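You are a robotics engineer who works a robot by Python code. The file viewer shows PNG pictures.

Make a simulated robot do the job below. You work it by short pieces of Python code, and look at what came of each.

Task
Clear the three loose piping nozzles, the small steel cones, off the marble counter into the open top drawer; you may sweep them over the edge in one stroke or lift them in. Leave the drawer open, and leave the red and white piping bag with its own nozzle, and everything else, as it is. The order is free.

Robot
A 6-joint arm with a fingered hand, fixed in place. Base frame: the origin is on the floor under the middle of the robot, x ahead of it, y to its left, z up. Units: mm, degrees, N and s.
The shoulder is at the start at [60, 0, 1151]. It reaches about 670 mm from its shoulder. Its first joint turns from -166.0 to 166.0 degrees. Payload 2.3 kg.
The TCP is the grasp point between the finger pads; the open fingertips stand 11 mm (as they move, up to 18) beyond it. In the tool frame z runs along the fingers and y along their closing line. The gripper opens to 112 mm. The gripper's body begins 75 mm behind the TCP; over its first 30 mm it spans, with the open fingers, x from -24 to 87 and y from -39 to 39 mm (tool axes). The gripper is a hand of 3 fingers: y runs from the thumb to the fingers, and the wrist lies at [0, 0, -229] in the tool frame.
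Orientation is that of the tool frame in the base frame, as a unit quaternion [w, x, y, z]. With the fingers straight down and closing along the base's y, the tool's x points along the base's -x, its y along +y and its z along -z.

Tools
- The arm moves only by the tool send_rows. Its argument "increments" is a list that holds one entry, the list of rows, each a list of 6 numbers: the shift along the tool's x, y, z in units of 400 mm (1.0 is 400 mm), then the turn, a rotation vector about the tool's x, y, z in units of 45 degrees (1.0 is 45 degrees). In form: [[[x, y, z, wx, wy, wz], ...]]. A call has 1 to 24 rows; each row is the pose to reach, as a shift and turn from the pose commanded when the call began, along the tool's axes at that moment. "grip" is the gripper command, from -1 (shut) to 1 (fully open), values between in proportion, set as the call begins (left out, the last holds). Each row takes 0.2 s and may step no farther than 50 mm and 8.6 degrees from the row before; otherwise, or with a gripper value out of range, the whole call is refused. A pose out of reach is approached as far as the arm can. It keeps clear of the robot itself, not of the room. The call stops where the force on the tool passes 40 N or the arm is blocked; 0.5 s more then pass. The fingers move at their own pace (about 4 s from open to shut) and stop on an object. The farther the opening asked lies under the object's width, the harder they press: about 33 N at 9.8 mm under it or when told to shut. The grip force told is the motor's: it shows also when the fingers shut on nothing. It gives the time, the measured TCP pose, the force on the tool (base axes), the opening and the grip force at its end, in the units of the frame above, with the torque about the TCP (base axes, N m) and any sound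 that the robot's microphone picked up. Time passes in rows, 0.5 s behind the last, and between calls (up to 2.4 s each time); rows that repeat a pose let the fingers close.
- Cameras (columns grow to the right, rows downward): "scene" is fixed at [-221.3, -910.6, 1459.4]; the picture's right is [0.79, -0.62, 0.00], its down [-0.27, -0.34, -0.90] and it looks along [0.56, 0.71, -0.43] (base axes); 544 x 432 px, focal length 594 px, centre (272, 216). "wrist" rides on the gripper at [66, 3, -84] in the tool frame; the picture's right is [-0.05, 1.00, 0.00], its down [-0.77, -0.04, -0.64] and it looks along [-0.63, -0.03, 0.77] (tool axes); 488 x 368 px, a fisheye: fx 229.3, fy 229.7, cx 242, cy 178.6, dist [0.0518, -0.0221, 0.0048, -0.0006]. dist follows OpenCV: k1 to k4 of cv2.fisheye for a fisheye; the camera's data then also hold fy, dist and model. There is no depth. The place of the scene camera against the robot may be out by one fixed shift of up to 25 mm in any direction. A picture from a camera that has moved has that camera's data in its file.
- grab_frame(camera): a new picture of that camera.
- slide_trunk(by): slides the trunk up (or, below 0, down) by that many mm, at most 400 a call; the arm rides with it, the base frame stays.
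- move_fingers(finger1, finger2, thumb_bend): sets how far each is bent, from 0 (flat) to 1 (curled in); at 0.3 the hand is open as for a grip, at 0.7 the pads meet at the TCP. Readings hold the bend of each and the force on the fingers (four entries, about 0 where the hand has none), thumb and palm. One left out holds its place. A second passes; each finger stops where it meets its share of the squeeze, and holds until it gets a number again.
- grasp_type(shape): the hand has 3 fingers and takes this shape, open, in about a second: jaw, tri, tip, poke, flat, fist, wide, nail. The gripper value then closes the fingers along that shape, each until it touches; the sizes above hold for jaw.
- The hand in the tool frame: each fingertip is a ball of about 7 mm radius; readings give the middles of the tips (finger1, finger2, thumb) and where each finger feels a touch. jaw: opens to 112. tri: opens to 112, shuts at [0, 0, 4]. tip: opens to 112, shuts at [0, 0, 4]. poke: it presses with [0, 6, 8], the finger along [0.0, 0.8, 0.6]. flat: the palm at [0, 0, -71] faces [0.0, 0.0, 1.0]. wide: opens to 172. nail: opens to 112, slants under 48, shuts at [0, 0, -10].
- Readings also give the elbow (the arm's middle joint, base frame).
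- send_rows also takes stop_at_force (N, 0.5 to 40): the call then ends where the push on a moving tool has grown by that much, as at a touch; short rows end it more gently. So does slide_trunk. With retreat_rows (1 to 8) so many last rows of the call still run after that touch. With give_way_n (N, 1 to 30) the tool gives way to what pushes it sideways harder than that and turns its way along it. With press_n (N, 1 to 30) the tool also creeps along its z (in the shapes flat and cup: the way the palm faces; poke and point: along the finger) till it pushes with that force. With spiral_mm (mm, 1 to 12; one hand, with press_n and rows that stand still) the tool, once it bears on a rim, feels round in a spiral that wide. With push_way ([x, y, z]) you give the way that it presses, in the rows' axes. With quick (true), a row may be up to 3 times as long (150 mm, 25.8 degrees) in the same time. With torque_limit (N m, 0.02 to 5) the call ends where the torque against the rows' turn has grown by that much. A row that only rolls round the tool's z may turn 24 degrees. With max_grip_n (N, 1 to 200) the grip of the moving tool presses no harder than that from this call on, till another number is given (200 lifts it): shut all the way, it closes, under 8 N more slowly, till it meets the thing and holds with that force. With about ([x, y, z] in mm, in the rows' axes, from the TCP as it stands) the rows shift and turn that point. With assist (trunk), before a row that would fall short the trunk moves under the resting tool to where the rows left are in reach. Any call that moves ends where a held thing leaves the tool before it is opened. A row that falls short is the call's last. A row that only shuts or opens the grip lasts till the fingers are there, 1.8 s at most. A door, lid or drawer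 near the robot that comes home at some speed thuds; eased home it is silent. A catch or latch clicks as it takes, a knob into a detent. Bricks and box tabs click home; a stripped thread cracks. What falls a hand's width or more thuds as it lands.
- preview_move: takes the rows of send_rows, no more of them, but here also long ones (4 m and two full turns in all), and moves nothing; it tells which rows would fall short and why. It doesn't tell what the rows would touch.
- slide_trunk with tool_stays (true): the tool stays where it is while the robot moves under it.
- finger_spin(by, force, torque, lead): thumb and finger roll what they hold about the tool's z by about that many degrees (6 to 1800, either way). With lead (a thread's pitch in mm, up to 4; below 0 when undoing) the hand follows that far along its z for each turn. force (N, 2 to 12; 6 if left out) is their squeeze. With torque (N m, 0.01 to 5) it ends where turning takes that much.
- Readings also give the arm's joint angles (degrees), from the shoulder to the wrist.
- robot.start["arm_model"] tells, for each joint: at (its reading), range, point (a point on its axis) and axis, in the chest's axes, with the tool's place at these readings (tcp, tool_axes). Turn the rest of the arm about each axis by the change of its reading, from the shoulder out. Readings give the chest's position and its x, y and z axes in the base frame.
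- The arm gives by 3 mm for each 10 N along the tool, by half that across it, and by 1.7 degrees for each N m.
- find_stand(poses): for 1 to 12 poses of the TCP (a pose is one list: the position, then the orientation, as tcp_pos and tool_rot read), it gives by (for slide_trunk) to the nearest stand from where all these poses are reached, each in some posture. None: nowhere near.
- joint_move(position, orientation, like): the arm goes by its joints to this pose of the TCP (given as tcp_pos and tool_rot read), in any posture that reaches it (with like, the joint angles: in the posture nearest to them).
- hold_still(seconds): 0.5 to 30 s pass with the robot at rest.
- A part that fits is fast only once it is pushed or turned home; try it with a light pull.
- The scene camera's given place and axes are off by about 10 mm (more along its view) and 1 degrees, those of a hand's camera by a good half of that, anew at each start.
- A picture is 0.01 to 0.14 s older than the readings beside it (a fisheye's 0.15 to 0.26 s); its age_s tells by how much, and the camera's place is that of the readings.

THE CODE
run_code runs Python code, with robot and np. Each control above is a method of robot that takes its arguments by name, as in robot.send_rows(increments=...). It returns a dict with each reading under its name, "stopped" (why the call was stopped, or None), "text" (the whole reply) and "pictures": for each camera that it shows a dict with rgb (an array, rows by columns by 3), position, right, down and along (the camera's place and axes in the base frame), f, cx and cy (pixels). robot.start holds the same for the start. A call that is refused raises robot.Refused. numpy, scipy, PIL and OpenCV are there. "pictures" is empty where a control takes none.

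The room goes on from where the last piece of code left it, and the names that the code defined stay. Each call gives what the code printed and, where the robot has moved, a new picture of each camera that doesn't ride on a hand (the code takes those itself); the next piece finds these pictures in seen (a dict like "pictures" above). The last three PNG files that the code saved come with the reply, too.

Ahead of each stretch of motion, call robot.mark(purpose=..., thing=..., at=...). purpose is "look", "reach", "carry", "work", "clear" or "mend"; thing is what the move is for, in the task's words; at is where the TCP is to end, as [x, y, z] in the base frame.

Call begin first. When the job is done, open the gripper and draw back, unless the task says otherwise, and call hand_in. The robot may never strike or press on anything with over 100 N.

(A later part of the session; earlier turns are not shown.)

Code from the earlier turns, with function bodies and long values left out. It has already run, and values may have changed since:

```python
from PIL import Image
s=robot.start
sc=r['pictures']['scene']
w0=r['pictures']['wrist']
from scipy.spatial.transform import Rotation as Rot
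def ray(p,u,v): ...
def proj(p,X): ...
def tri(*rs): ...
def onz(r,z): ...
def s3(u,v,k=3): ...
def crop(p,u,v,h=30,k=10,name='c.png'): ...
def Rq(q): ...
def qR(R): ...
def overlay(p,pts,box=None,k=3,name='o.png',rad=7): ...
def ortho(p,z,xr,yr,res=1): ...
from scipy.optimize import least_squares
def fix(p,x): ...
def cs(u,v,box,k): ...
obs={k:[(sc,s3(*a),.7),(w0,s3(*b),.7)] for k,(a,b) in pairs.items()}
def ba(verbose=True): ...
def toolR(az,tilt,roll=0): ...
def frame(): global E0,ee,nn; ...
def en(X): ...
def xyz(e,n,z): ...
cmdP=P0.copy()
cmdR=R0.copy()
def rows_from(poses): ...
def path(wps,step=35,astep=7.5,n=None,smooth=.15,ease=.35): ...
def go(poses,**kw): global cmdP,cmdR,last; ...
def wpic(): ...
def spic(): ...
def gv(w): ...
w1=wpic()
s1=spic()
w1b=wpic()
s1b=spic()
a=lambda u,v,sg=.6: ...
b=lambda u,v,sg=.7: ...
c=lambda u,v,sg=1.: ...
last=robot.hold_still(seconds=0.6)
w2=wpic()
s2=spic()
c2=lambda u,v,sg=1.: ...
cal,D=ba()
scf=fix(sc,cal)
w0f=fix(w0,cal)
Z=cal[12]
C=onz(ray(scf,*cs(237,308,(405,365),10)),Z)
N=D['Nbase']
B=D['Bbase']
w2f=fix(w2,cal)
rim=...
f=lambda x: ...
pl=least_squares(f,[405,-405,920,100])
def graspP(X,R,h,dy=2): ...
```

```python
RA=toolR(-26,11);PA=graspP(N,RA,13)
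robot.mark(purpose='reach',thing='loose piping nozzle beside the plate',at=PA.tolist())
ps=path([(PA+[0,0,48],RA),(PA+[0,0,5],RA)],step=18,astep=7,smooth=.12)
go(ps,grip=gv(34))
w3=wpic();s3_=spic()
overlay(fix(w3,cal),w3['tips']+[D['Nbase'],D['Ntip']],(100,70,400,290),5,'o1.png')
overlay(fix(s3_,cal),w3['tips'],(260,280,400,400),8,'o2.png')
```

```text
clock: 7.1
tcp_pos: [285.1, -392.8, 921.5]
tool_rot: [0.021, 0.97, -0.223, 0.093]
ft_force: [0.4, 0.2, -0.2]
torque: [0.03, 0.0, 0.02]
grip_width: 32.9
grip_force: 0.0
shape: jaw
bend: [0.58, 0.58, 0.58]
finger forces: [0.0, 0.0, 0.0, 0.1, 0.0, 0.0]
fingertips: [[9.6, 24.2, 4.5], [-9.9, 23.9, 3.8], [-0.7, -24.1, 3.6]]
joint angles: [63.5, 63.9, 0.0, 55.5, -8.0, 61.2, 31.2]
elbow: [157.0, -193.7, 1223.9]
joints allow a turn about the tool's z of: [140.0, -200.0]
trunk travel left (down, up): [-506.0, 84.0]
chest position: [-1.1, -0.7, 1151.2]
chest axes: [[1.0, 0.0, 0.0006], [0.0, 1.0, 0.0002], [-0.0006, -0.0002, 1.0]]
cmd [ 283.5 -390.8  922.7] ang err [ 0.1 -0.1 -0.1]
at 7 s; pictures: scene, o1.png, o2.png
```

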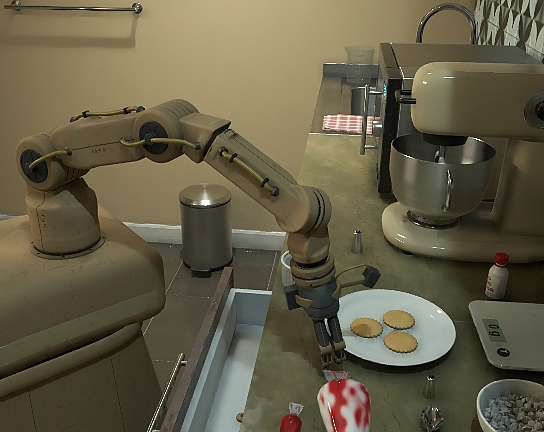

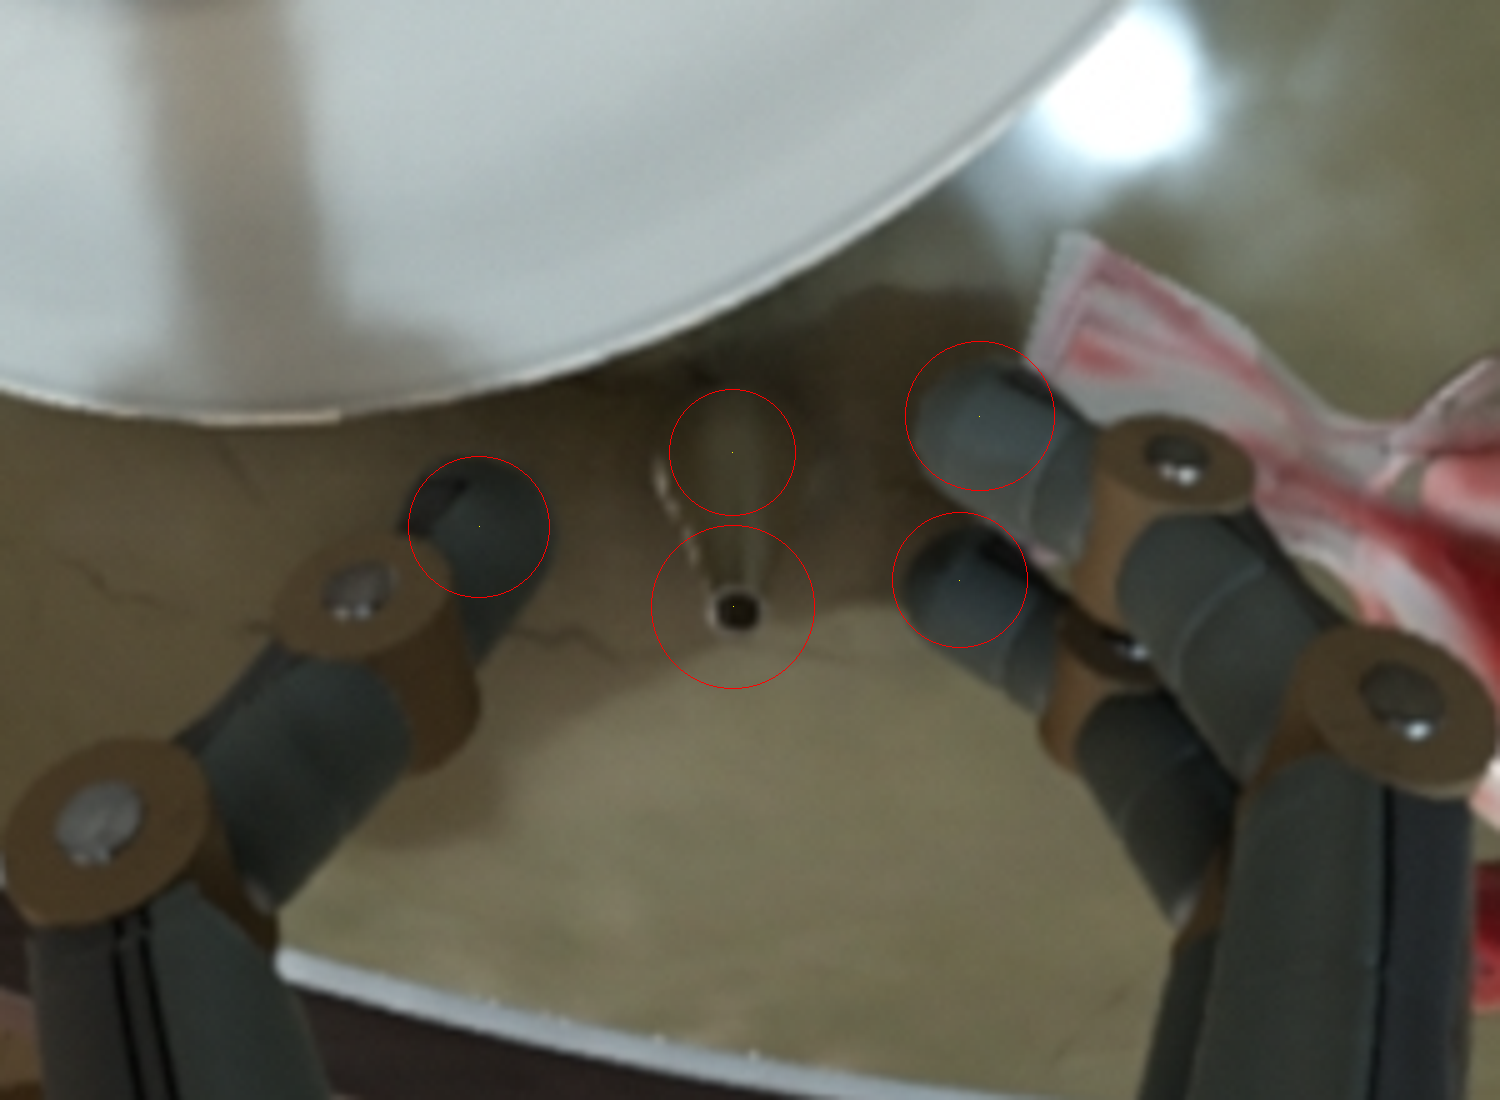

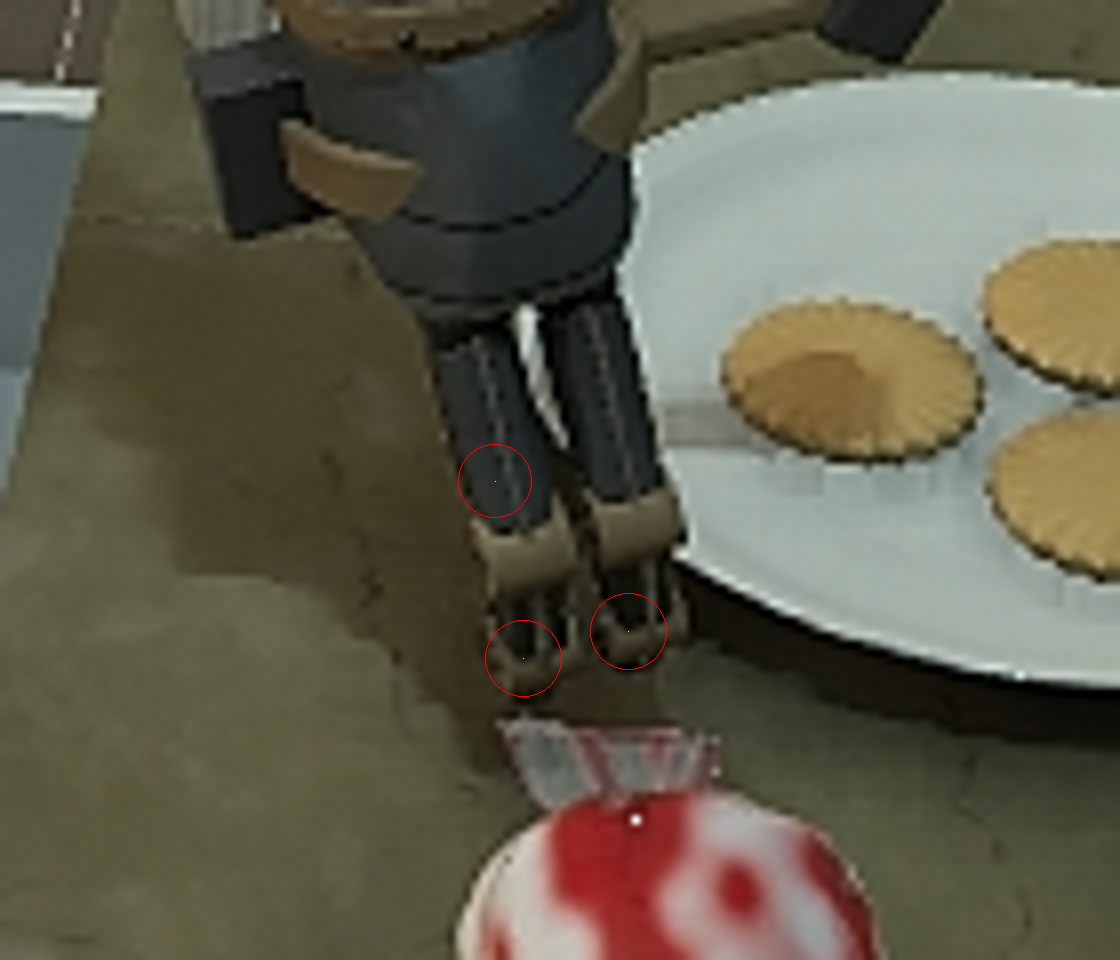

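```python
err=np.array(last['tcp_pos'])-cmdP
T=PA+[0,0,-1]-err
go([(T,RA)]*6,grip=-1,max_grip_n=6)
w4=wpic()
overlay(fix(w4,cal),w4['tips']+[D['Nbase'],D['Ntip']],(170,110,320,240),8,'o1.png')
```

```text
clock: 8.8
tcp_pos: [283.5, -390.4, 918.1]
tool_rot: [0.021, 0.97, -0.223, 0.093]
ft_force: [-0.6, -0.4, 1.7]
mean force: [-0.08, -0.38, 0.26]
torque: [-0.06, 0.02, 0.0]
grip_width: 3.9
grip_force: 6.0
shape: jaw
bend: [0.69, 0.68, 0.69]
finger forces: [2.0, 3.2, 0.0, 0.1, 4.3, 0.0]
fingertips: [[9.6, 7.6, 4.4], [-9.5, 9.4, 4.8], [-0.2, -9.2, 3.7]]
touch: [[4.9, 6.3, 4.2], [-6.0, 6.6, 9.8], [0.6, -4.0, 4.9]]
joint angles: [63.6, 63.7, 0.0, 57.2, -7.4, 59.4, 31.5]
elbow: [160.9, -195.3, 1223.9]
joints allow a turn about the tool's z of: [140.0, -200.0]
trunk travel left (down, up): [-506.0, 84.0]
chest position: [-1.2, -0.6, 1151.2]
chest axes: [[1.0, 0.0, 0.0007], [0.0, 1.0, 0.0001], [-0.0007, -0.0001, 1.0]]
cmd [ 281.9 -388.7  917.9] ang err [ 0.1 -0.1 -0.1]
at 9 s; pictures: scene, o1.png
```

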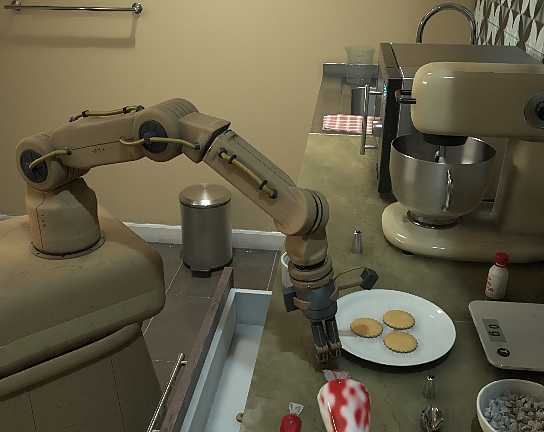

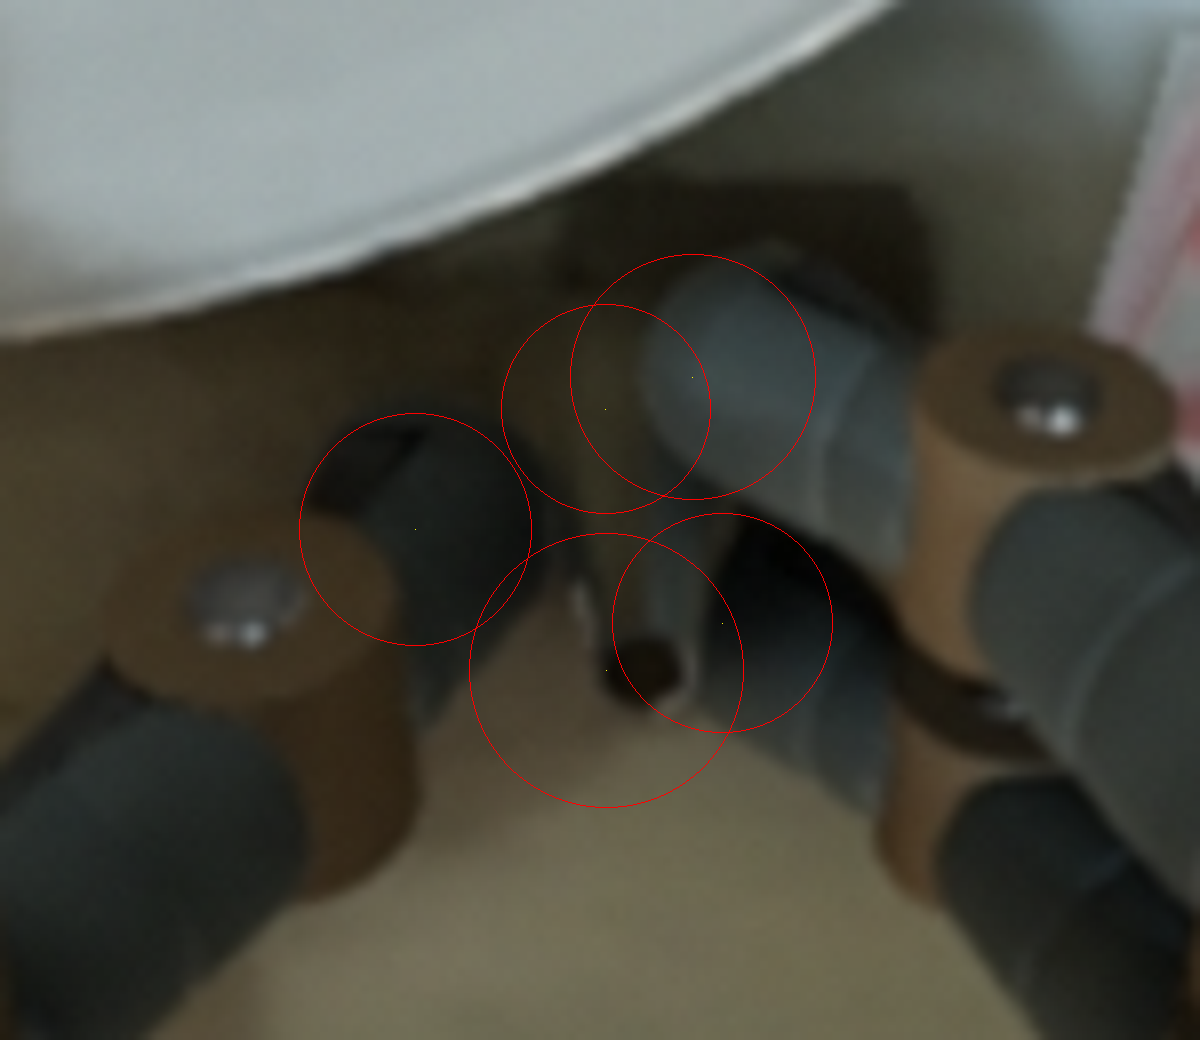

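```python
def ontool(p,w,uv,y):
    o,d=ray(fix(p,cal),*uv);o=w['R'].T@(o-w['P']);d=w['R'].T@d;return o+d*(y-o[1])/d[1]
for uv in[(793,645),(742,597),(883,560),(298,535)]: print([ontool(s1,w1,cs(*uv,(200,180),6),y) for y in(8,15)])
for uv in[(895,60),(238,238)]: print([ontool(s3_,w3,cs(*uv,(260,280),8),y) for y in(8,15)])
HP=[(x,y,z) for x,z in[(76,-75),(87,-88),(62,-84),(55,-88),(40,-92)] for y in(-15,18)]+[(-43,y,z) for y in(-15,15) for z in(-92,-105,-120)]+[(x,y,z) for x in(-24,24) for y in(-39,39) for z in(-75,-90)]+[(x,y,z) for x in(-20,20) for y,z in[(58,-30),(40,-8),(25,10),(45,-55)]]+[(x,y,z) for x in(-10,10) for y,z in[(-58,-30),(-40,-8),(-25,10)]]+[(x,0,z) for x in(-36,36) for z in(-130,-160,-200,-240)]
HP=np.array(HP,float)
def boxd(q,n0,n1,z0,z1):
    dn=np.maximum(n0-q[:,1],q[:,1]-n1);dz=np.maximum(z0-q[:,2],q[:,2]-z1)
    return np.where((dn<0)&(dz<0),np.maximum(dn,dz),np.hypot(np.maximum(dn,0),np.maximum(dz,0))).min()
def clear(P,R):
    q=np.array([en(P+R@h) for h in HP])
    return np.array([boxd(q,0,600,868,900),boxd(q,-115,-98,700,868),boxd(q,-98,-85,700,837)])
az0=np.degrees(np.arctan2(nn[1],nn[0]));print(az0)
for t in(18,22,26,30):
    for n in(-20,-26,-32,-38):
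        print(t,n,[clear(xyz(-60,n,z),toolR(az0,t)) for z in(808,814,820)])
```

```text
[array([ 76.2,   8. , -86.9]), array([ 78. ,  15. , -91.5])]
[array([ 64.3,   8. , -96.1]), array([  66.3,   15. , -100.5])]
[array([  94.4,    8. , -112.2]), array([  96.1,   15. , -116.4])]
[array([-39.6,   8. , -88. ]), array([-36.5,  15. , -92.5])]
[array([ 76.4,   8. , -87.9]), array([ 74.2,  15. , -93. ])]
[array([-42.9,   8. , -89.6]), array([-43.8,  15. , -94.7])]
-45.35563970117943
18 -20 [array([ 2.8, 16.6, 33.7]), array([ 8.8, 22. , 36.7]), array([14.8, 27.6, 37.1])]
18 -26 [array([ 2.8, 14.5, 28.7]), array([ 8.8, 20.4, 30.7]), array([14.8, 26.3, 31.2])]
18 -32 [array([ 2.8, 14.2, 24.1]), array([ 8.8, 20.2, 24.7]), array([14.8, 25.6, 25.3])]
18 -38 [array([ 2.8, 14.2, 18.7]), array([ 8.8, 17.2, 18.7]), array([14.8, 21.2, 19.5])]
22 -20 [array([ 6. ,  9.9, 29.6]), array([12. , 15.6, 33. ]), array([18. , 21.5, 35.4])]
22 -26 [array([ 6. ,  9.2, 24.6]), array([12. , 15.2, 28.5]), array([18. , 21.2, 29.4])]
22 -32 [array([ 6. ,  9.2, 20.1]), array([12. , 15.2, 23.2]), array([18. , 20.1, 23.5])]
22 -38 [array([ 6. ,  9.2, 16.5]), array([12. , 11.7, 17.2]), array([18. , 15.8, 17.5])]
26 -20 [array([ 8.7,  3.8, 25.7]), array([14.7,  9.8, 28.9]), array([19.5, 15.8, 32.9])]
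26 -26 [array([ 8.7,  3.8, 20.5]), array([14.7,  9.8, 24.5]), array([20.7, 15.8, 27.9])]
26 -32 [array([ 8.7,  3.8, 16. ]), array([14.7,  9.8, 20.8]), array([20.7, 14.6, 21.9])]
26 -38 [array([ 9.1,  4.3, 12.7]), array([14.9,  6.3, 15.9]), array([20.9, 10.5, 15.9])]
30 -20 [array([11. , -1.8, 21.9]), array([17. ,  4.2, 24.9]), array([21.4, 10.2, 28.9])]
30 -26 [array([11. , -1.8, 16.6]), array([17. ,  4.2, 20.4]), array([23. , 10.2, 25. ])]
30 -32 [array([11.6,  0.2, 11.9]), array([17.3,  4.2, 16.8]), array([23.2,  9.2, 20.7])]
30 -38 [array([14.6,  1.7,  8.9]), array([19.5,  1.7, 14.7]), array([24.9,  5.2, 14.7])]
at 9 s; pictures: none, as the robot has not moved
```

```python
RD=toolR(az0,18);PD=xyz(-25,-28,806)
ps=path([(cmdP+[-3,2,48],RA),(xyz(-40,-38,945),toolR(az0,15)),(xyz(-27,-38,865),toolR(az0,16)),(PD,RD)],step=24,astep=6,smooth=.07,ease=.55)
print(len(ps));print(np.array([np.r_[en(P),clear(P,R)] for P,R in ps]))
pv=robot.preview_move(increments=[rows_from(ps)])['text'];print(pv)
if pv.startswith('every'):
    robot.mark(purpose='carry',thing='loose piping nozzle into the open top drawer',at=PD.tolist())
    go(ps)
    w5=wpic();s5=spic()
    overlay(fix(w5,cal),[],None,3,'o1.png')
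    overlay(fix(s5,cal),w5['tips'],(170,240,330,420),6,'o2.png')
```

```text
19
[[-125.7   93.5  927.4   13.8  179.8  180.8]
 [-125.8   92.6  939.4   25.8  183.7  185.5]
 [-125.    90.1  951.6   38.   186.8  189.8]
 [-121.2   83.5  960.2   46.6  184.7  189.5]
 [-113.3   71.4  962.7   48.9  175.6  181.9]
 [-102.    54.5  960.1   46.1  160.5  168. ]
 [ -89.9   36.4  957.1   43.   143.5  152.3]
 [ -77.2   17.4  954.    39.8  124.8  136. ]
 [ -64.1   -2.   950.9   40.   106.3  120.7]
 [ -51.1  -21.3  947.3   41.4   88.8  107. ]
 [ -41.3  -34.   937.1   34.7   72.1   92. ]
 [ -35.7  -38.   918.5   21.4   56.1   73.2]
 [ -32.2  -38.   896.8   16.    45.6   54.2]
 [ -29.1  -37.7  876.5   15.7   40.4   39.4]
 [ -27.2  -36.2  858.    19.3   36.6   32.9]
 [ -26.2  -34.   841.5   21.6   35.4   30.2]
 [ -25.7  -31.6  827.2   21.4   31.5   28.5]
 [ -25.3  -29.6  815.3    9.9   21.9   27.3]
 [ -25.   -28.   806.     0.8   12.2   25.9]]
would fall short: row 13, 14, 15, 16, 17, 18, 19 (row 13: the arm can't take that pose from this posture; short by 8.0 mm and 0.0 degrees; another posture of the arm reaches the last pose; with assist the robot looks for a place from which the rows are in reach)
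fingertips at the last pose, as now bent (base frame): [[271.0, -246.0, 805.0], [257.0, -233.0, 797.0], [276.0, -227.0, 802.0]]
at 9 s; pictures: scene
```

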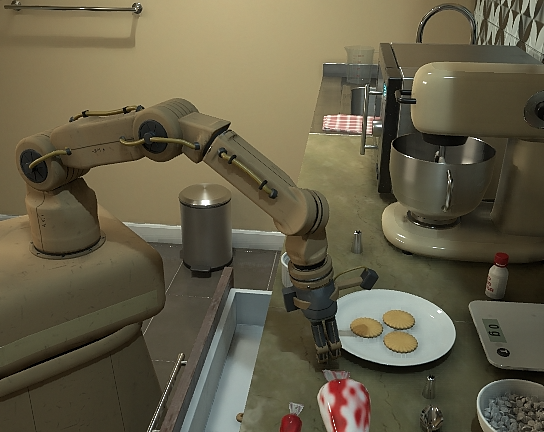

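```python
am=s['arm_model'];q0=np.array(am['at']);AX=np.array(am['axis']);PT=np.array(am['point']);RG=np.array(am['range'])
def fk(q,ch=1151.2):
    P=np.array(am['tcp']);R=np.array(am['tool_axes']).T
    for j in range(6,-1,-1):
        if j==2: continue
        M=Rot.from_rotvec(AX[j]/np.linalg.norm(AX[j])*np.radians(q[j]-q0[j])).as_matrix();P=PT[j]+M@(P-PT[j]);R=M@R
    return P+[-1.2,0,ch],R
idx=[0,1,3,4,5,6]
def ik(P,R,q,ch=1151.2):
    def f(x):
        qq=np.zeros(7);qq[idx]=x;p,r=fk(qq,ch);return np.r_[p-P,200*Rot.from_matrix(R.T@r).as_rotvec(),.002*(x-np.array(q)[idx])]
    so=least_squares(f,np.array(q)[idx],bounds=(RG[idx,0],RG[idx,1]));qq=np.zeros(7);qq[idx]=so.x;return qq,np.linalg.norm(so.fun[:6])
def trace(ps,q=None,ch=1151.2,every=1):
    q=last['joint angles'] if q is None else q
    for i,(P,R) in enumerate(ps):
        q,e_=ik(P,R,q,ch)
        if i%every==0 or i==len(ps)-1: print(i+1,P,q,round(e_,1))
    return q
print(fk(last['joint angles'])[0],last['tcp_pos'])
trace(ps,every=2)
for ch in(1100,1050,1020,990):
    print(ch,'drawer',ik(PD,RD,last['joint angles'],ch))
    for t in(46,50): print('  C',t,ik(graspP(C,toolR(-62,t),17),toolR(-62,t),last['joint angles'],ch))
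    for t in(28,34): print('  B',t,ik(graspP(B,toolR(-20,t),17),toolR(-20,t),last['joint angles'],ch))
print('body corner',[ (z,onz(ray(w0f,*s3(1000,300)),z),en(onz(ray(w0f,*s3(1000,300)),z)),en(onz(ray(w0f,*s3(1060,395)),z))) for z in(950,1000,1040)])
print('handle',en(tri(ray(w0f,*s3(900,280)),ray(scf,*s3(547,1062)))[0]))
for a_ in[(495,930),(490,790),(430,965)]:
    for b_ in[(1000,320),(1060,395)]:
        X,e_=tri(ray(w0f,*s3(*b_)),ray(scf,*s3(*a_)));print(X,en(X),e_[0])
```

```text
[ 282.9 -391.1  917.8] [283.5, -390.4, 918.1]
1 [ 281.3 -388.3  927.4] [63.7 61.   0.  60.1 -7.  58.9 31.4] 0.0
3 [ 279.5 -385.4  951.6] [63.8 56.7  0.  62.1 -8.1 61.7 31.2] 0.0
5 [ 274.6 -363.9  962.7] [62.9 48.4  0.  75.7 -5.5 54.2 36. ] 0.0
7 [ 266.7 -322.5  957.1] [60.6 38.9  0.  96.6  0.1 38.7 45.8] 0.0
9 [ 258.  -277.1  950.9] [ 57.   31.1   0.  114.9   5.   24.3  56.8] 0.0
11 [ 251.8 -238.3  937.1] [ 52.6  27.9   0.  128.2  10.2  10.6  67. ] 0.0
13 [ 255.4 -229.1  896.8] [ 50.5  36.9   0.  129.7 147.6   3.1 -64.1] 0.0
15 [ 260.2 -226.8  858. ] [ 50.3  47.    0.  127.1 164.   12.1 -85. ] 3.4
17 [ 264.5 -229.1  827.2] [ 50.6  55.3   0.  123.3 164.   18.4 -88.7] 5.5
19 [ 267.6 -231.1  806. ] [ 50.7  61.1   0.  120.  164.   22.2 -90.8] 6.2
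1100 drawer (array([ 48.8,  47.9,   0. , 126.7,  -1.3, -14.6,  95.3]), np.float64(0.00045347105198456324))
  C 46 (array([61.7, 75. ,  0. , 37. , -6.9, 25.5, 84.1]), np.float64(0.00027068493193319466))
  C 50 (array([61.7, 71.3,  0. , 48.2, -4. , 12.1, 88.1]), np.float64(0.0005578016107332746))
  B 28 (array([ 19.3,  64.1,   0. ,  47.4, -12.8,  47.1,  78.7]), np.float64(0.0001787911411728094))
  B 34 (array([19.3, 57.9,  0. , 63.6, -8.2, 28.2, 84.4]), np.float64(0.00032438823366427136))
1050 drawer (array([ 48.8,  35. ,   0. , 130. , -18.8,  -3.7, 107.4]), np.float64(0.002374199598506089))
  C 46 (array([61.7, 68.7,  0. , 36.3, -8.9, 33.5, 81.9]), np.float64(0.0002050629740862029))
  C 50 (array([61.7, 64.1,  0. , 49. , -5.5, 19.4, 85.9]), np.float64(0.00037942012626673806))
  B 28 (array([ 19.3,  60.2,   0. ,  41.6, -16.1,  58.5,  75.2]), np.float64(0.00014542146544153605))
  B 34 (array([ 19.3,  52.3,   0. ,  60.8, -10.6,  38.1,  81.4]), np.float64(0.0002602471738456039))
1020 drawer (array([ 48.8,  27.7,   0. , 130.4,  14.7,   4.6,  69.7]), np.float64(0.00047461230577850784))
  C 46 (array([ 61.7,  67.2,   0. ,  31.4, -10.9,  41.1,  79.8]), np.float64(0.0001696856353673782))
  C 50 (array([61.7, 61.1,  0. , 47. , -6.9, 25.3, 84.2]), np.float64(0.0003047758210148821))
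  B 28 (array([ 19.3,  60.3,   0. ,  33.4, -19.2,  68.4,  72. ]), np.float64(0.0002508685017926919))
  B 34 (array([ 19.3,  50. ,   0. ,  57. , -12.4,  45.3,  79.3]), np.float64(0.00022076996206726824))
990 drawer (array([ 48.8,  20.9,   0. , 129.7,   2.2,  13.2,  78. ]), np.float64(0.00045628573593931574))
  C 46 (array([ 61.7,  71. ,   0. ,  15.6, -14.9,  55.2,  75.7]), np.float64(0.5711162501348594))
  C 50 (array([61.7, 59.3,  0. , 42.5, -8.7, 32.6, 82.2]), np.float64(0.0002364160872807322))
  B 28 (array([ 19.3,  65.2,   0. ,  15.6, -24.6,  84. ,  66.5]), np.float64(1.7704103783252774))
  B 34 (array([ 19.3,  48.9,   0. ,  51. , -14.8,  53.7,  76.8]), np.float64(0.0001758968365735938))
body corner [(950, array([ 142.7, -121.9,  950. ]), array([ -37.1, -193.4,  950. ]), array([  30.7, -187.7,  950. ])), (1000, array([ 124.7, -142.3, 1000. ]), array([ -64.2, -191.6, 1000. ]), array([  -7.2, -186.8, 1000. ])), (1040, array([ 110.4, -158.5, 1040. ]), array([ -85.8, -190.1, 1040. ]), array([ -37.5, -186.1, 1040. ]))]
handle [ -18.  -153.2  799.3]
[186.2 -84.8 863.7] [  20.  -189.3  863.7] 0.9205059041110164
[246.8  -1.9 808. ] [ 121.3 -205.7  808. ] 20.744024009384216
[ 149.  -139.9  991.1] [ -45.2 -176.2  991.1] 11.765637569703744
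[191.8 -81.  954.9] [  26.6 -188.1  954.9] 0.6029568116552959
[166.9 -80.2 856.7] [   9.4 -206.2  856.7] 21.960310410676776
[213.5 -15.4 821.8] [  88.1 -219.5  821.8] 43.53561434649667
at 9 s; pictures: none, as the robot has not moved
```

```python
RD=toolR(-48,17);PD=xyz(-25,-33,806)
ps=path([(cmdP+[-3,2,42],RA),(PD+[0,0,148],RD)],step=22,astep=6,smooth=.1,ease=.6)
print(len(ps));trace(ps,every=2)
pv=robot.preview_move(increments=[rows_from(ps)])['text'];print(pv)
if pv.startswith('every'):
    robot.mark(purpose='carry',thing='loose piping nozzle into the open top drawer',at=PD.tolist())
    go(ps)
    w5=wpic();s5=spic()
    print(en(w5['P']),[clear(w5['P']-[0,0,d],w5['R']) for d in(30,60,100,148)])
    overlay(fix(w5,cal),[xyz(e,n,z) for e in(-100,-25,50) for n,z in[(0,900),(-85,836),(-98,866)]]+[xyz(-25,-30,761)],None,3,'o1.png',rad=2)
    overlay(fix(s5,cal),w5['tips'],(170,220,330,400),6,'o2.png')
```

```text
13
1 [ 281.4 -388.3  925.9] [63.7 61.2  0.  60.1 -6.9 58.7 31.4] 0.0
3 [ 279.5 -385.1  949.5] [63.7 56.8  0.  62.4 -7.9 61.  31.4] 0.0
5 [ 276.3 -358.8  958.9] [62.3 47.5  0.  78.8 -4.2 51.  38. ] 0.0
7 [ 272.5 -317.8  957.4] [59.3 38.   0.  98.6  0.9 36.1 48.8] 0.0
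9 [ 268.8 -278.4  955.9] [ 55.4  30.8   0.  114.    3.9  24.   60.6] 0.0
11 [ 265.9 -246.9  954.7] [ 51.2  25.9   0.  124.6   3.   15.3  73.8] 0.0
13 [ 264.1 -227.6  954. ] [ 48.1  23.3   0.  130.5  -2.3  10.5  87. ] 0.0
every row is in reach
fingertips at the last pose, as now bent (base frame): [[267.0, -243.0, 952.0], [254.0, -229.0, 946.0], [273.0, -224.0, 950.0]]
clock: 12.4
tcp_pos: [265.8, -229.9, 954.8]
tool_rot: [0.059, 0.904, -0.402, 0.135]
ft_force: [-0.2, -1.0, -0.5]
torque: [0.02, -0.01, -0.01]
grip_width: 3.5
grip_force: 5.8
shape: jaw
bend: [0.69, 0.69, 0.69]
finger forces: [3.5, 4.0, 0.1, 0.0, 5.4, 0.1]
fingertips: [[9.6, 7.6, 4.4], [-11.1, 9.2, 4.6], [-0.3, -8.0, 2.7]]
touch: [[5.4, 5.8, 4.9], [-6.6, 6.3, 6.6], [0.3, -2.8, 4.8]]
joint angles: [48.2, 24.0, 0.0, 129.0, -2.4, 11.6, 86.5]
elbow: [141.4, -90.7, 1346.2]
joints allow a turn about the tool's z of: [90.0, -260.0]
trunk travel left (down, up): [-506.0, 84.0]
chest position: [-1.1, 0.2, 1150.4]
chest axes: [[1.0, 0.0, 0.0007], [0.0, 1.0, -0.0005], [-0.0007, 0.0005, 1.0]]
cmd [ 264.1 -227.6  954. ] ang err [ 0.1 -0.1 -0. ]
[-25.4 -30.1 954.8] [array([22.9, 65.3, 81.5]), array([ 9.2, 51.8, 56.6]), array([15.1, 38.6, 37.2]), array([ 0.7, 14.3, 24.2])]
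at 12 s; pictures: scene, o1.png, o2.png
```

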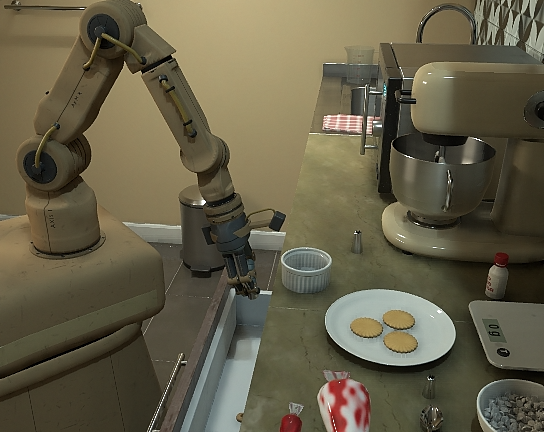

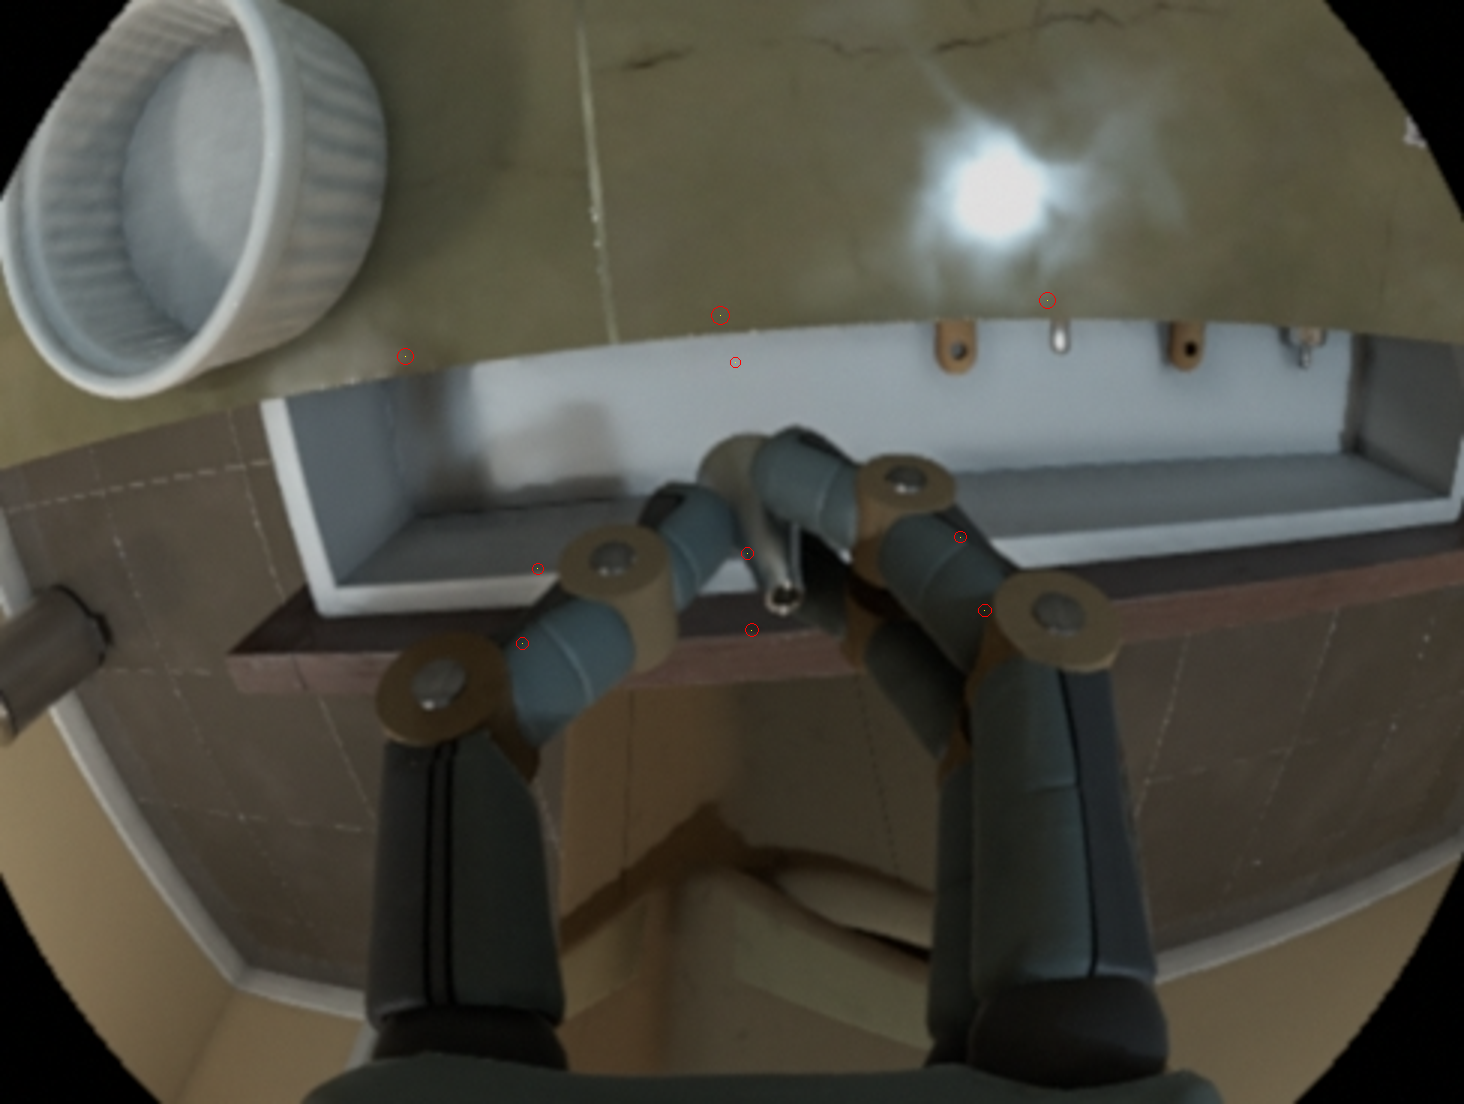

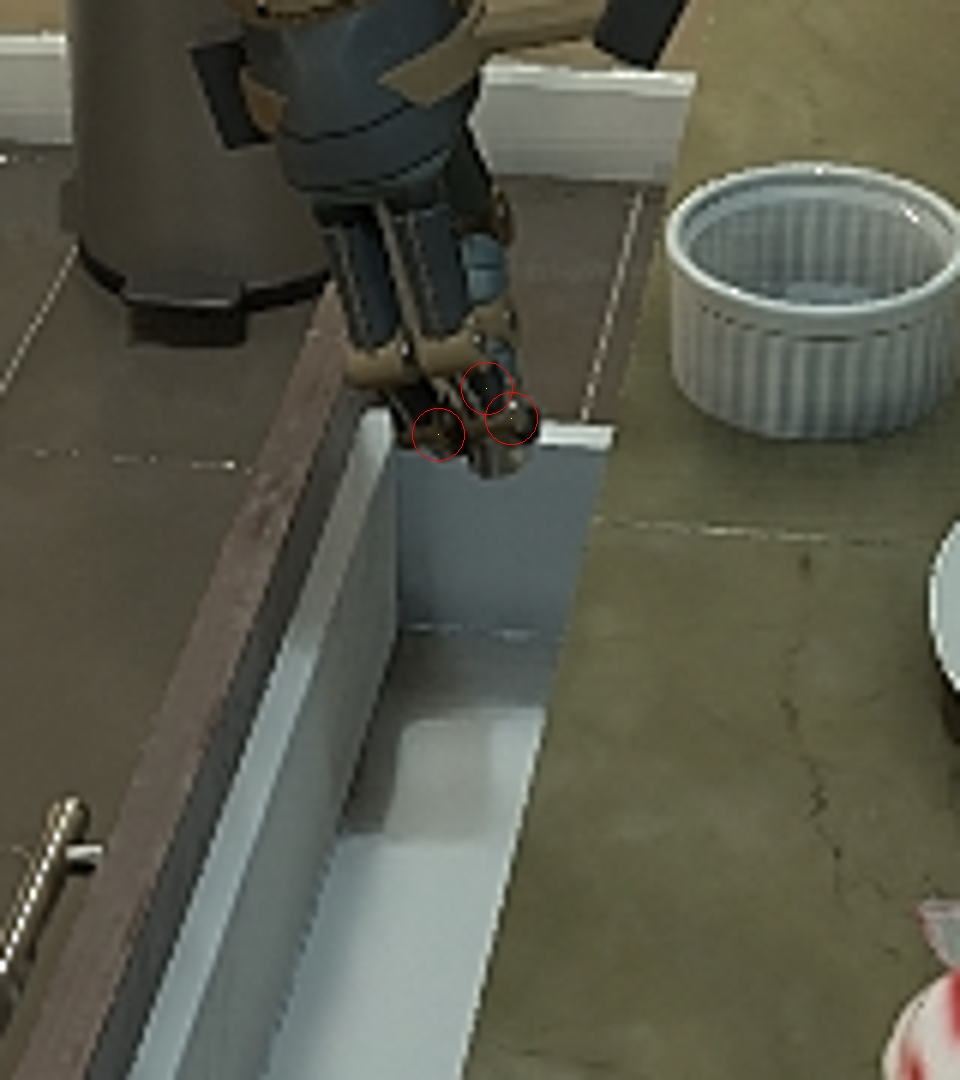

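```python
last=robot.slide_trunk(by=-147);print(last['text'])
cmdP=cmdP+[0,0,-147]
w6=wpic();s6=spic();print(en(w6['P']),clear(w6['P'],w6['R']))
overlay(fix(w6,cal),[],None,2,'o1.png',rad=2)
overlay(fix(s6,cal),w6['tips'],(150,260,330,432),6,'o2.png')
```

```text
clock: 14.8
tcp_pos: [266.4, -231.4, 807.2]
tool_rot: [0.059, 0.904, -0.402, 0.135]
ft_force: [-0.3, -0.7, 0.6]
torque: [-0.01, 0.01, 0.01]
grip_width: 2.7
grip_force: 5.8
shape: jaw
bend: [0.69, 0.69, 0.69]
finger forces: [3.4, 4.0, 0.0, 0.0, 5.3, 0.0]
fingertips: [[9.6, 7.6, 4.4], [-9.8, 8.4, 3.9], [-0.3, -8.0, 2.7]]
touch: [[4.7, 6.0, 5.5], [-5.8, 6.5, 8.0], [-0.5, -2.9, 4.6]]
joint angles: [48.3, 24.1, 0.0, 128.9, -2.3, 11.6, 86.2]
elbow: [139.4, -90.0, 1200.2]
trunk travel left (down, up): [-359.0, 231.0]
chest position: [-0.7, -0.3, 1004.0]
chest axes: [[1.0, 0.0, 0.0007], [0.0, 1.0, -0.0004], [-0.0007, 0.0004, 1.0]]
[-26.  -28.6 807.2] [ 1.1 14.7 25.6]
at 15 s; pictures: scene, o1.png, o2.png
```

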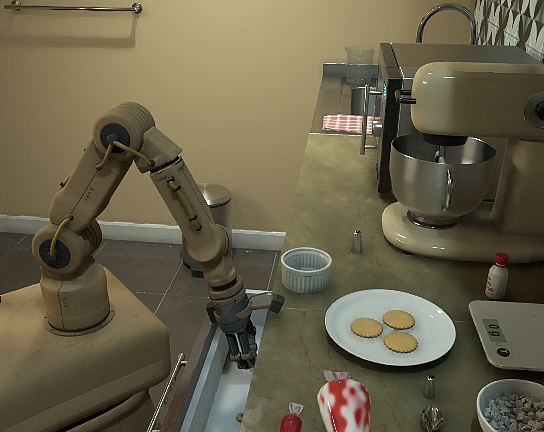

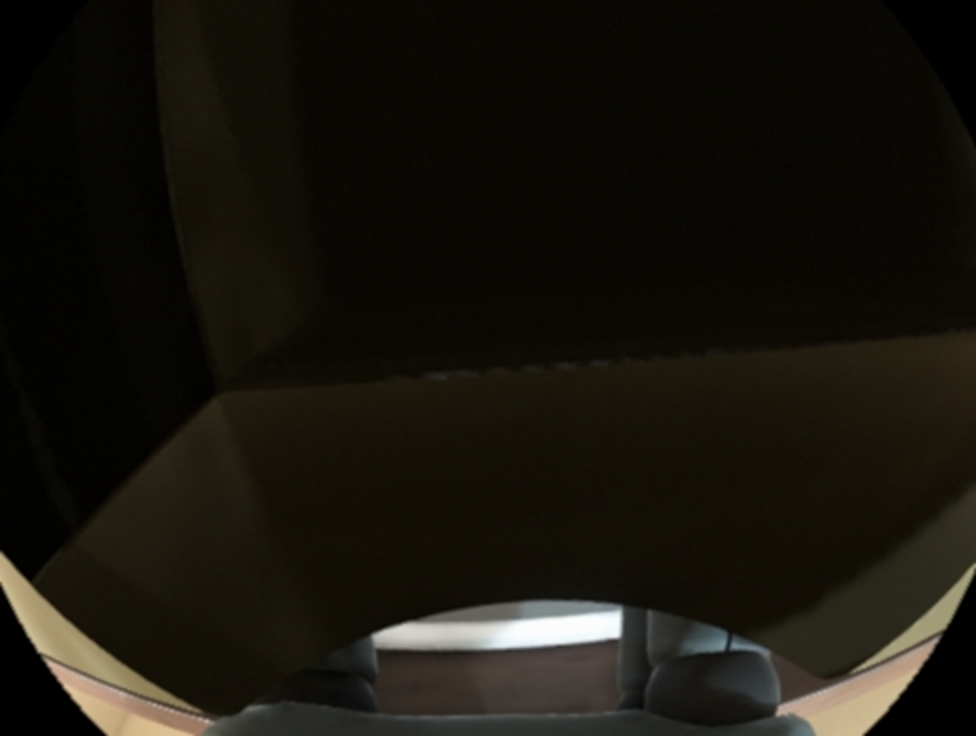

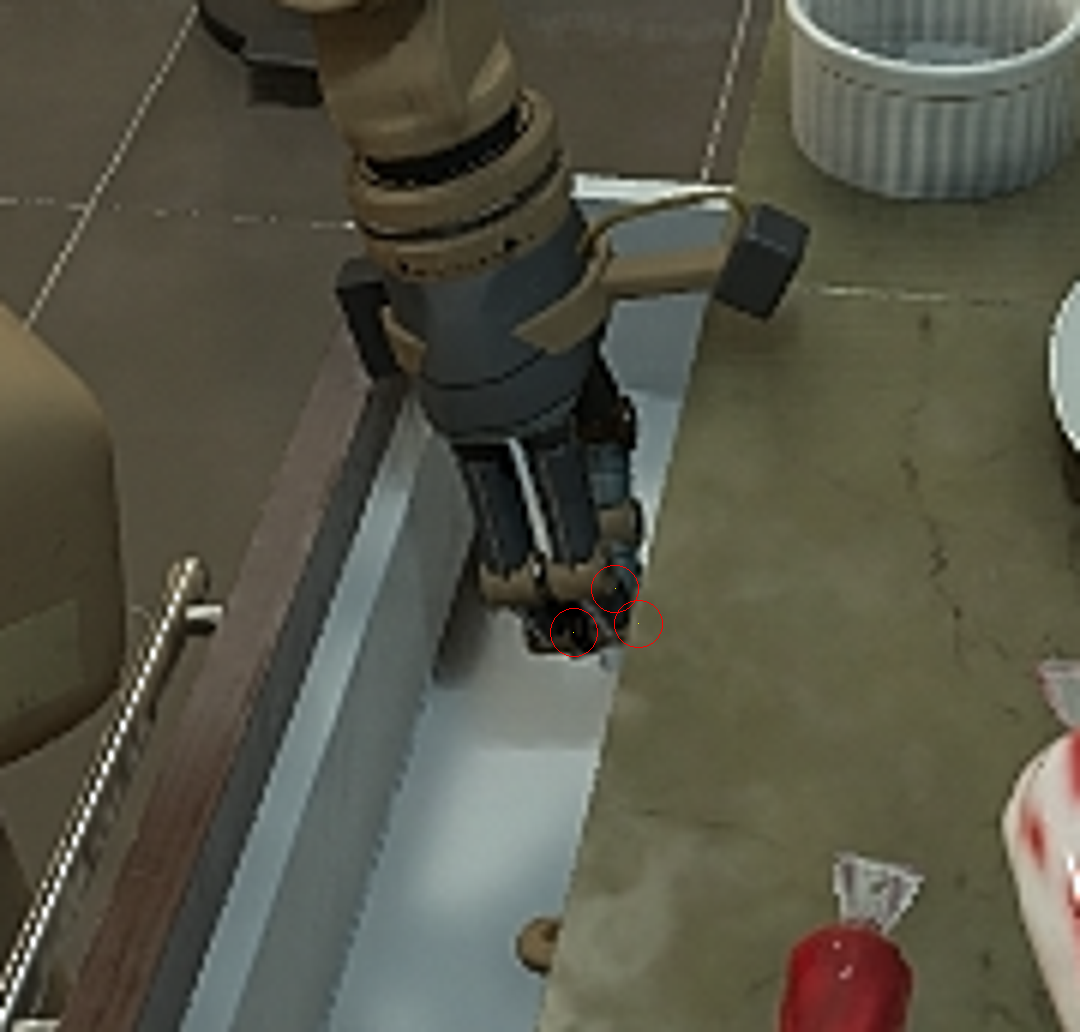

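```python
PU=xyz(-55,-34,960)
ps=[(cmdP,cmdR)]*3+path([(xyz(-28,-38,900),RD),(PU,toolR(-54,17))],step=30,smooth=.15,ease=.6)
trace(ps,ch=1004,every=3)
pv=robot.preview_move(increments=[rows_from(ps)])['text'];print(pv)
if pv.startswith('every'):
    robot.mark(purpose='clear',thing='loose piping nozzle in the open top drawer',at=PU.tolist())
    go(ps,grip=gv(29))
    w7=wpic();s7=spic()
    overlay(fix(w7,cal),[],None,3,'o1.png',rad=2)
def wt(w,uv,x):
    o,d=ray(fix(w,cal),*uv);o=w['R'].T@(o-w['P']);d=w['R'].T@d;return o+d*(x-o[0])/d[0]
print([wt(w3,cs(*uv,(100,70),5),x) for uv,x in[((358,595),9),((100,820),10),((1175,458),18),((1402,700),19),((272,610),9),((5,860),10)]])
print('bag',tri(ray(scf,*a(520,690)[1]),ray(w0f,*b(505,550)[1])),tri(ray(scf,*a(710,790)[1]),ray(w0f,*b(420,570)[1])))
```

```text
1 [ 264.1 -227.6  807. ] [ 48.1  23.3   0.  130.5  -2.3  10.6  87. ] 0.0
4 [ 263.4 -227.4  818.6] [ 48.2  20.6   0.  130.3  -3.1  13.9  86. ] 0.0
7 [ 259.  -226.8  886.3] [ 48.8   7.4   0.  125.5  -8.4  34.8  80. ] 0.0
10 [ 244.9 -244.1  949.5] [ 52.8   1.3   0.  114.2 -14.7  55.4  75.5] 0.0
11 [ 242.  -247.9  960. ] [ 53.6   0.9   0.  111.7 -15.9  58.9  74.7] 0.0
every row is in reach
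fingertips at the last pose, as now bent (base frame): [[244.0, -264.0, 959.0], [233.0, -248.0, 953.0], [251.0, -246.0, 957.0]]
clock: 18.5
tcp_pos: [242.4, -250.8, 960.1]
tool_rot: [0.069, 0.881, -0.448, 0.133]
ft_force: [0.0, 0.5, -0.1]
torque: [-0.01, 0.03, -0.03]
grip_width: 27.9
grip_force: 0.0
shape: jaw
bend: [0.6, 0.6, 0.6]
finger forces: [0.0, 0.0, 0.0, 0.1, 0.0, 0.1]
fingertips: [[10.3, 21.8, 3.8], [-9.6, 20.8, 4.5], [-0.2, -21.4, 3.9]]
joint angles: [53.5, 1.7, 0.0, 110.8, -16.1, 58.8, 74.9]
elbow: [80.4, -30.5, 1235.0]
joints allow a turn about the tool's z of: [90.0, -240.0]
trunk travel left (down, up): [-359.0, 231.0]
chest position: [-0.9, -0.1, 1003.9]
chest axes: [[1.0, 0.0, 0.0009], [0.0, 1.0, -0.0006], [-0.0009, 0.0006, 1.0]]
cmd [ 242.  -247.9  960. ] ang err [-0.1  0.2 -0.1]
[array([  9. , -29. , -17.2]), array([ 10. , -42.5, -41.1]), array([ 18. ,  35.4, -14.7]), array([ 19. ,  42.1, -41.6]), array([  9. , -36.1, -18.8]), array([ 10. , -48.9, -45.1])]
bag (array([ 197.6, -477.1,  934.3]), [np.float64(0.03114208537210068), np.float64(0.03114208537205287)]) (array([ 203.2, -503.8,  932.7]), [np.float64(1.9129546052228155), np.float64(1.912954605222895)])
at 19 s; pictures: scene, o1.png
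```

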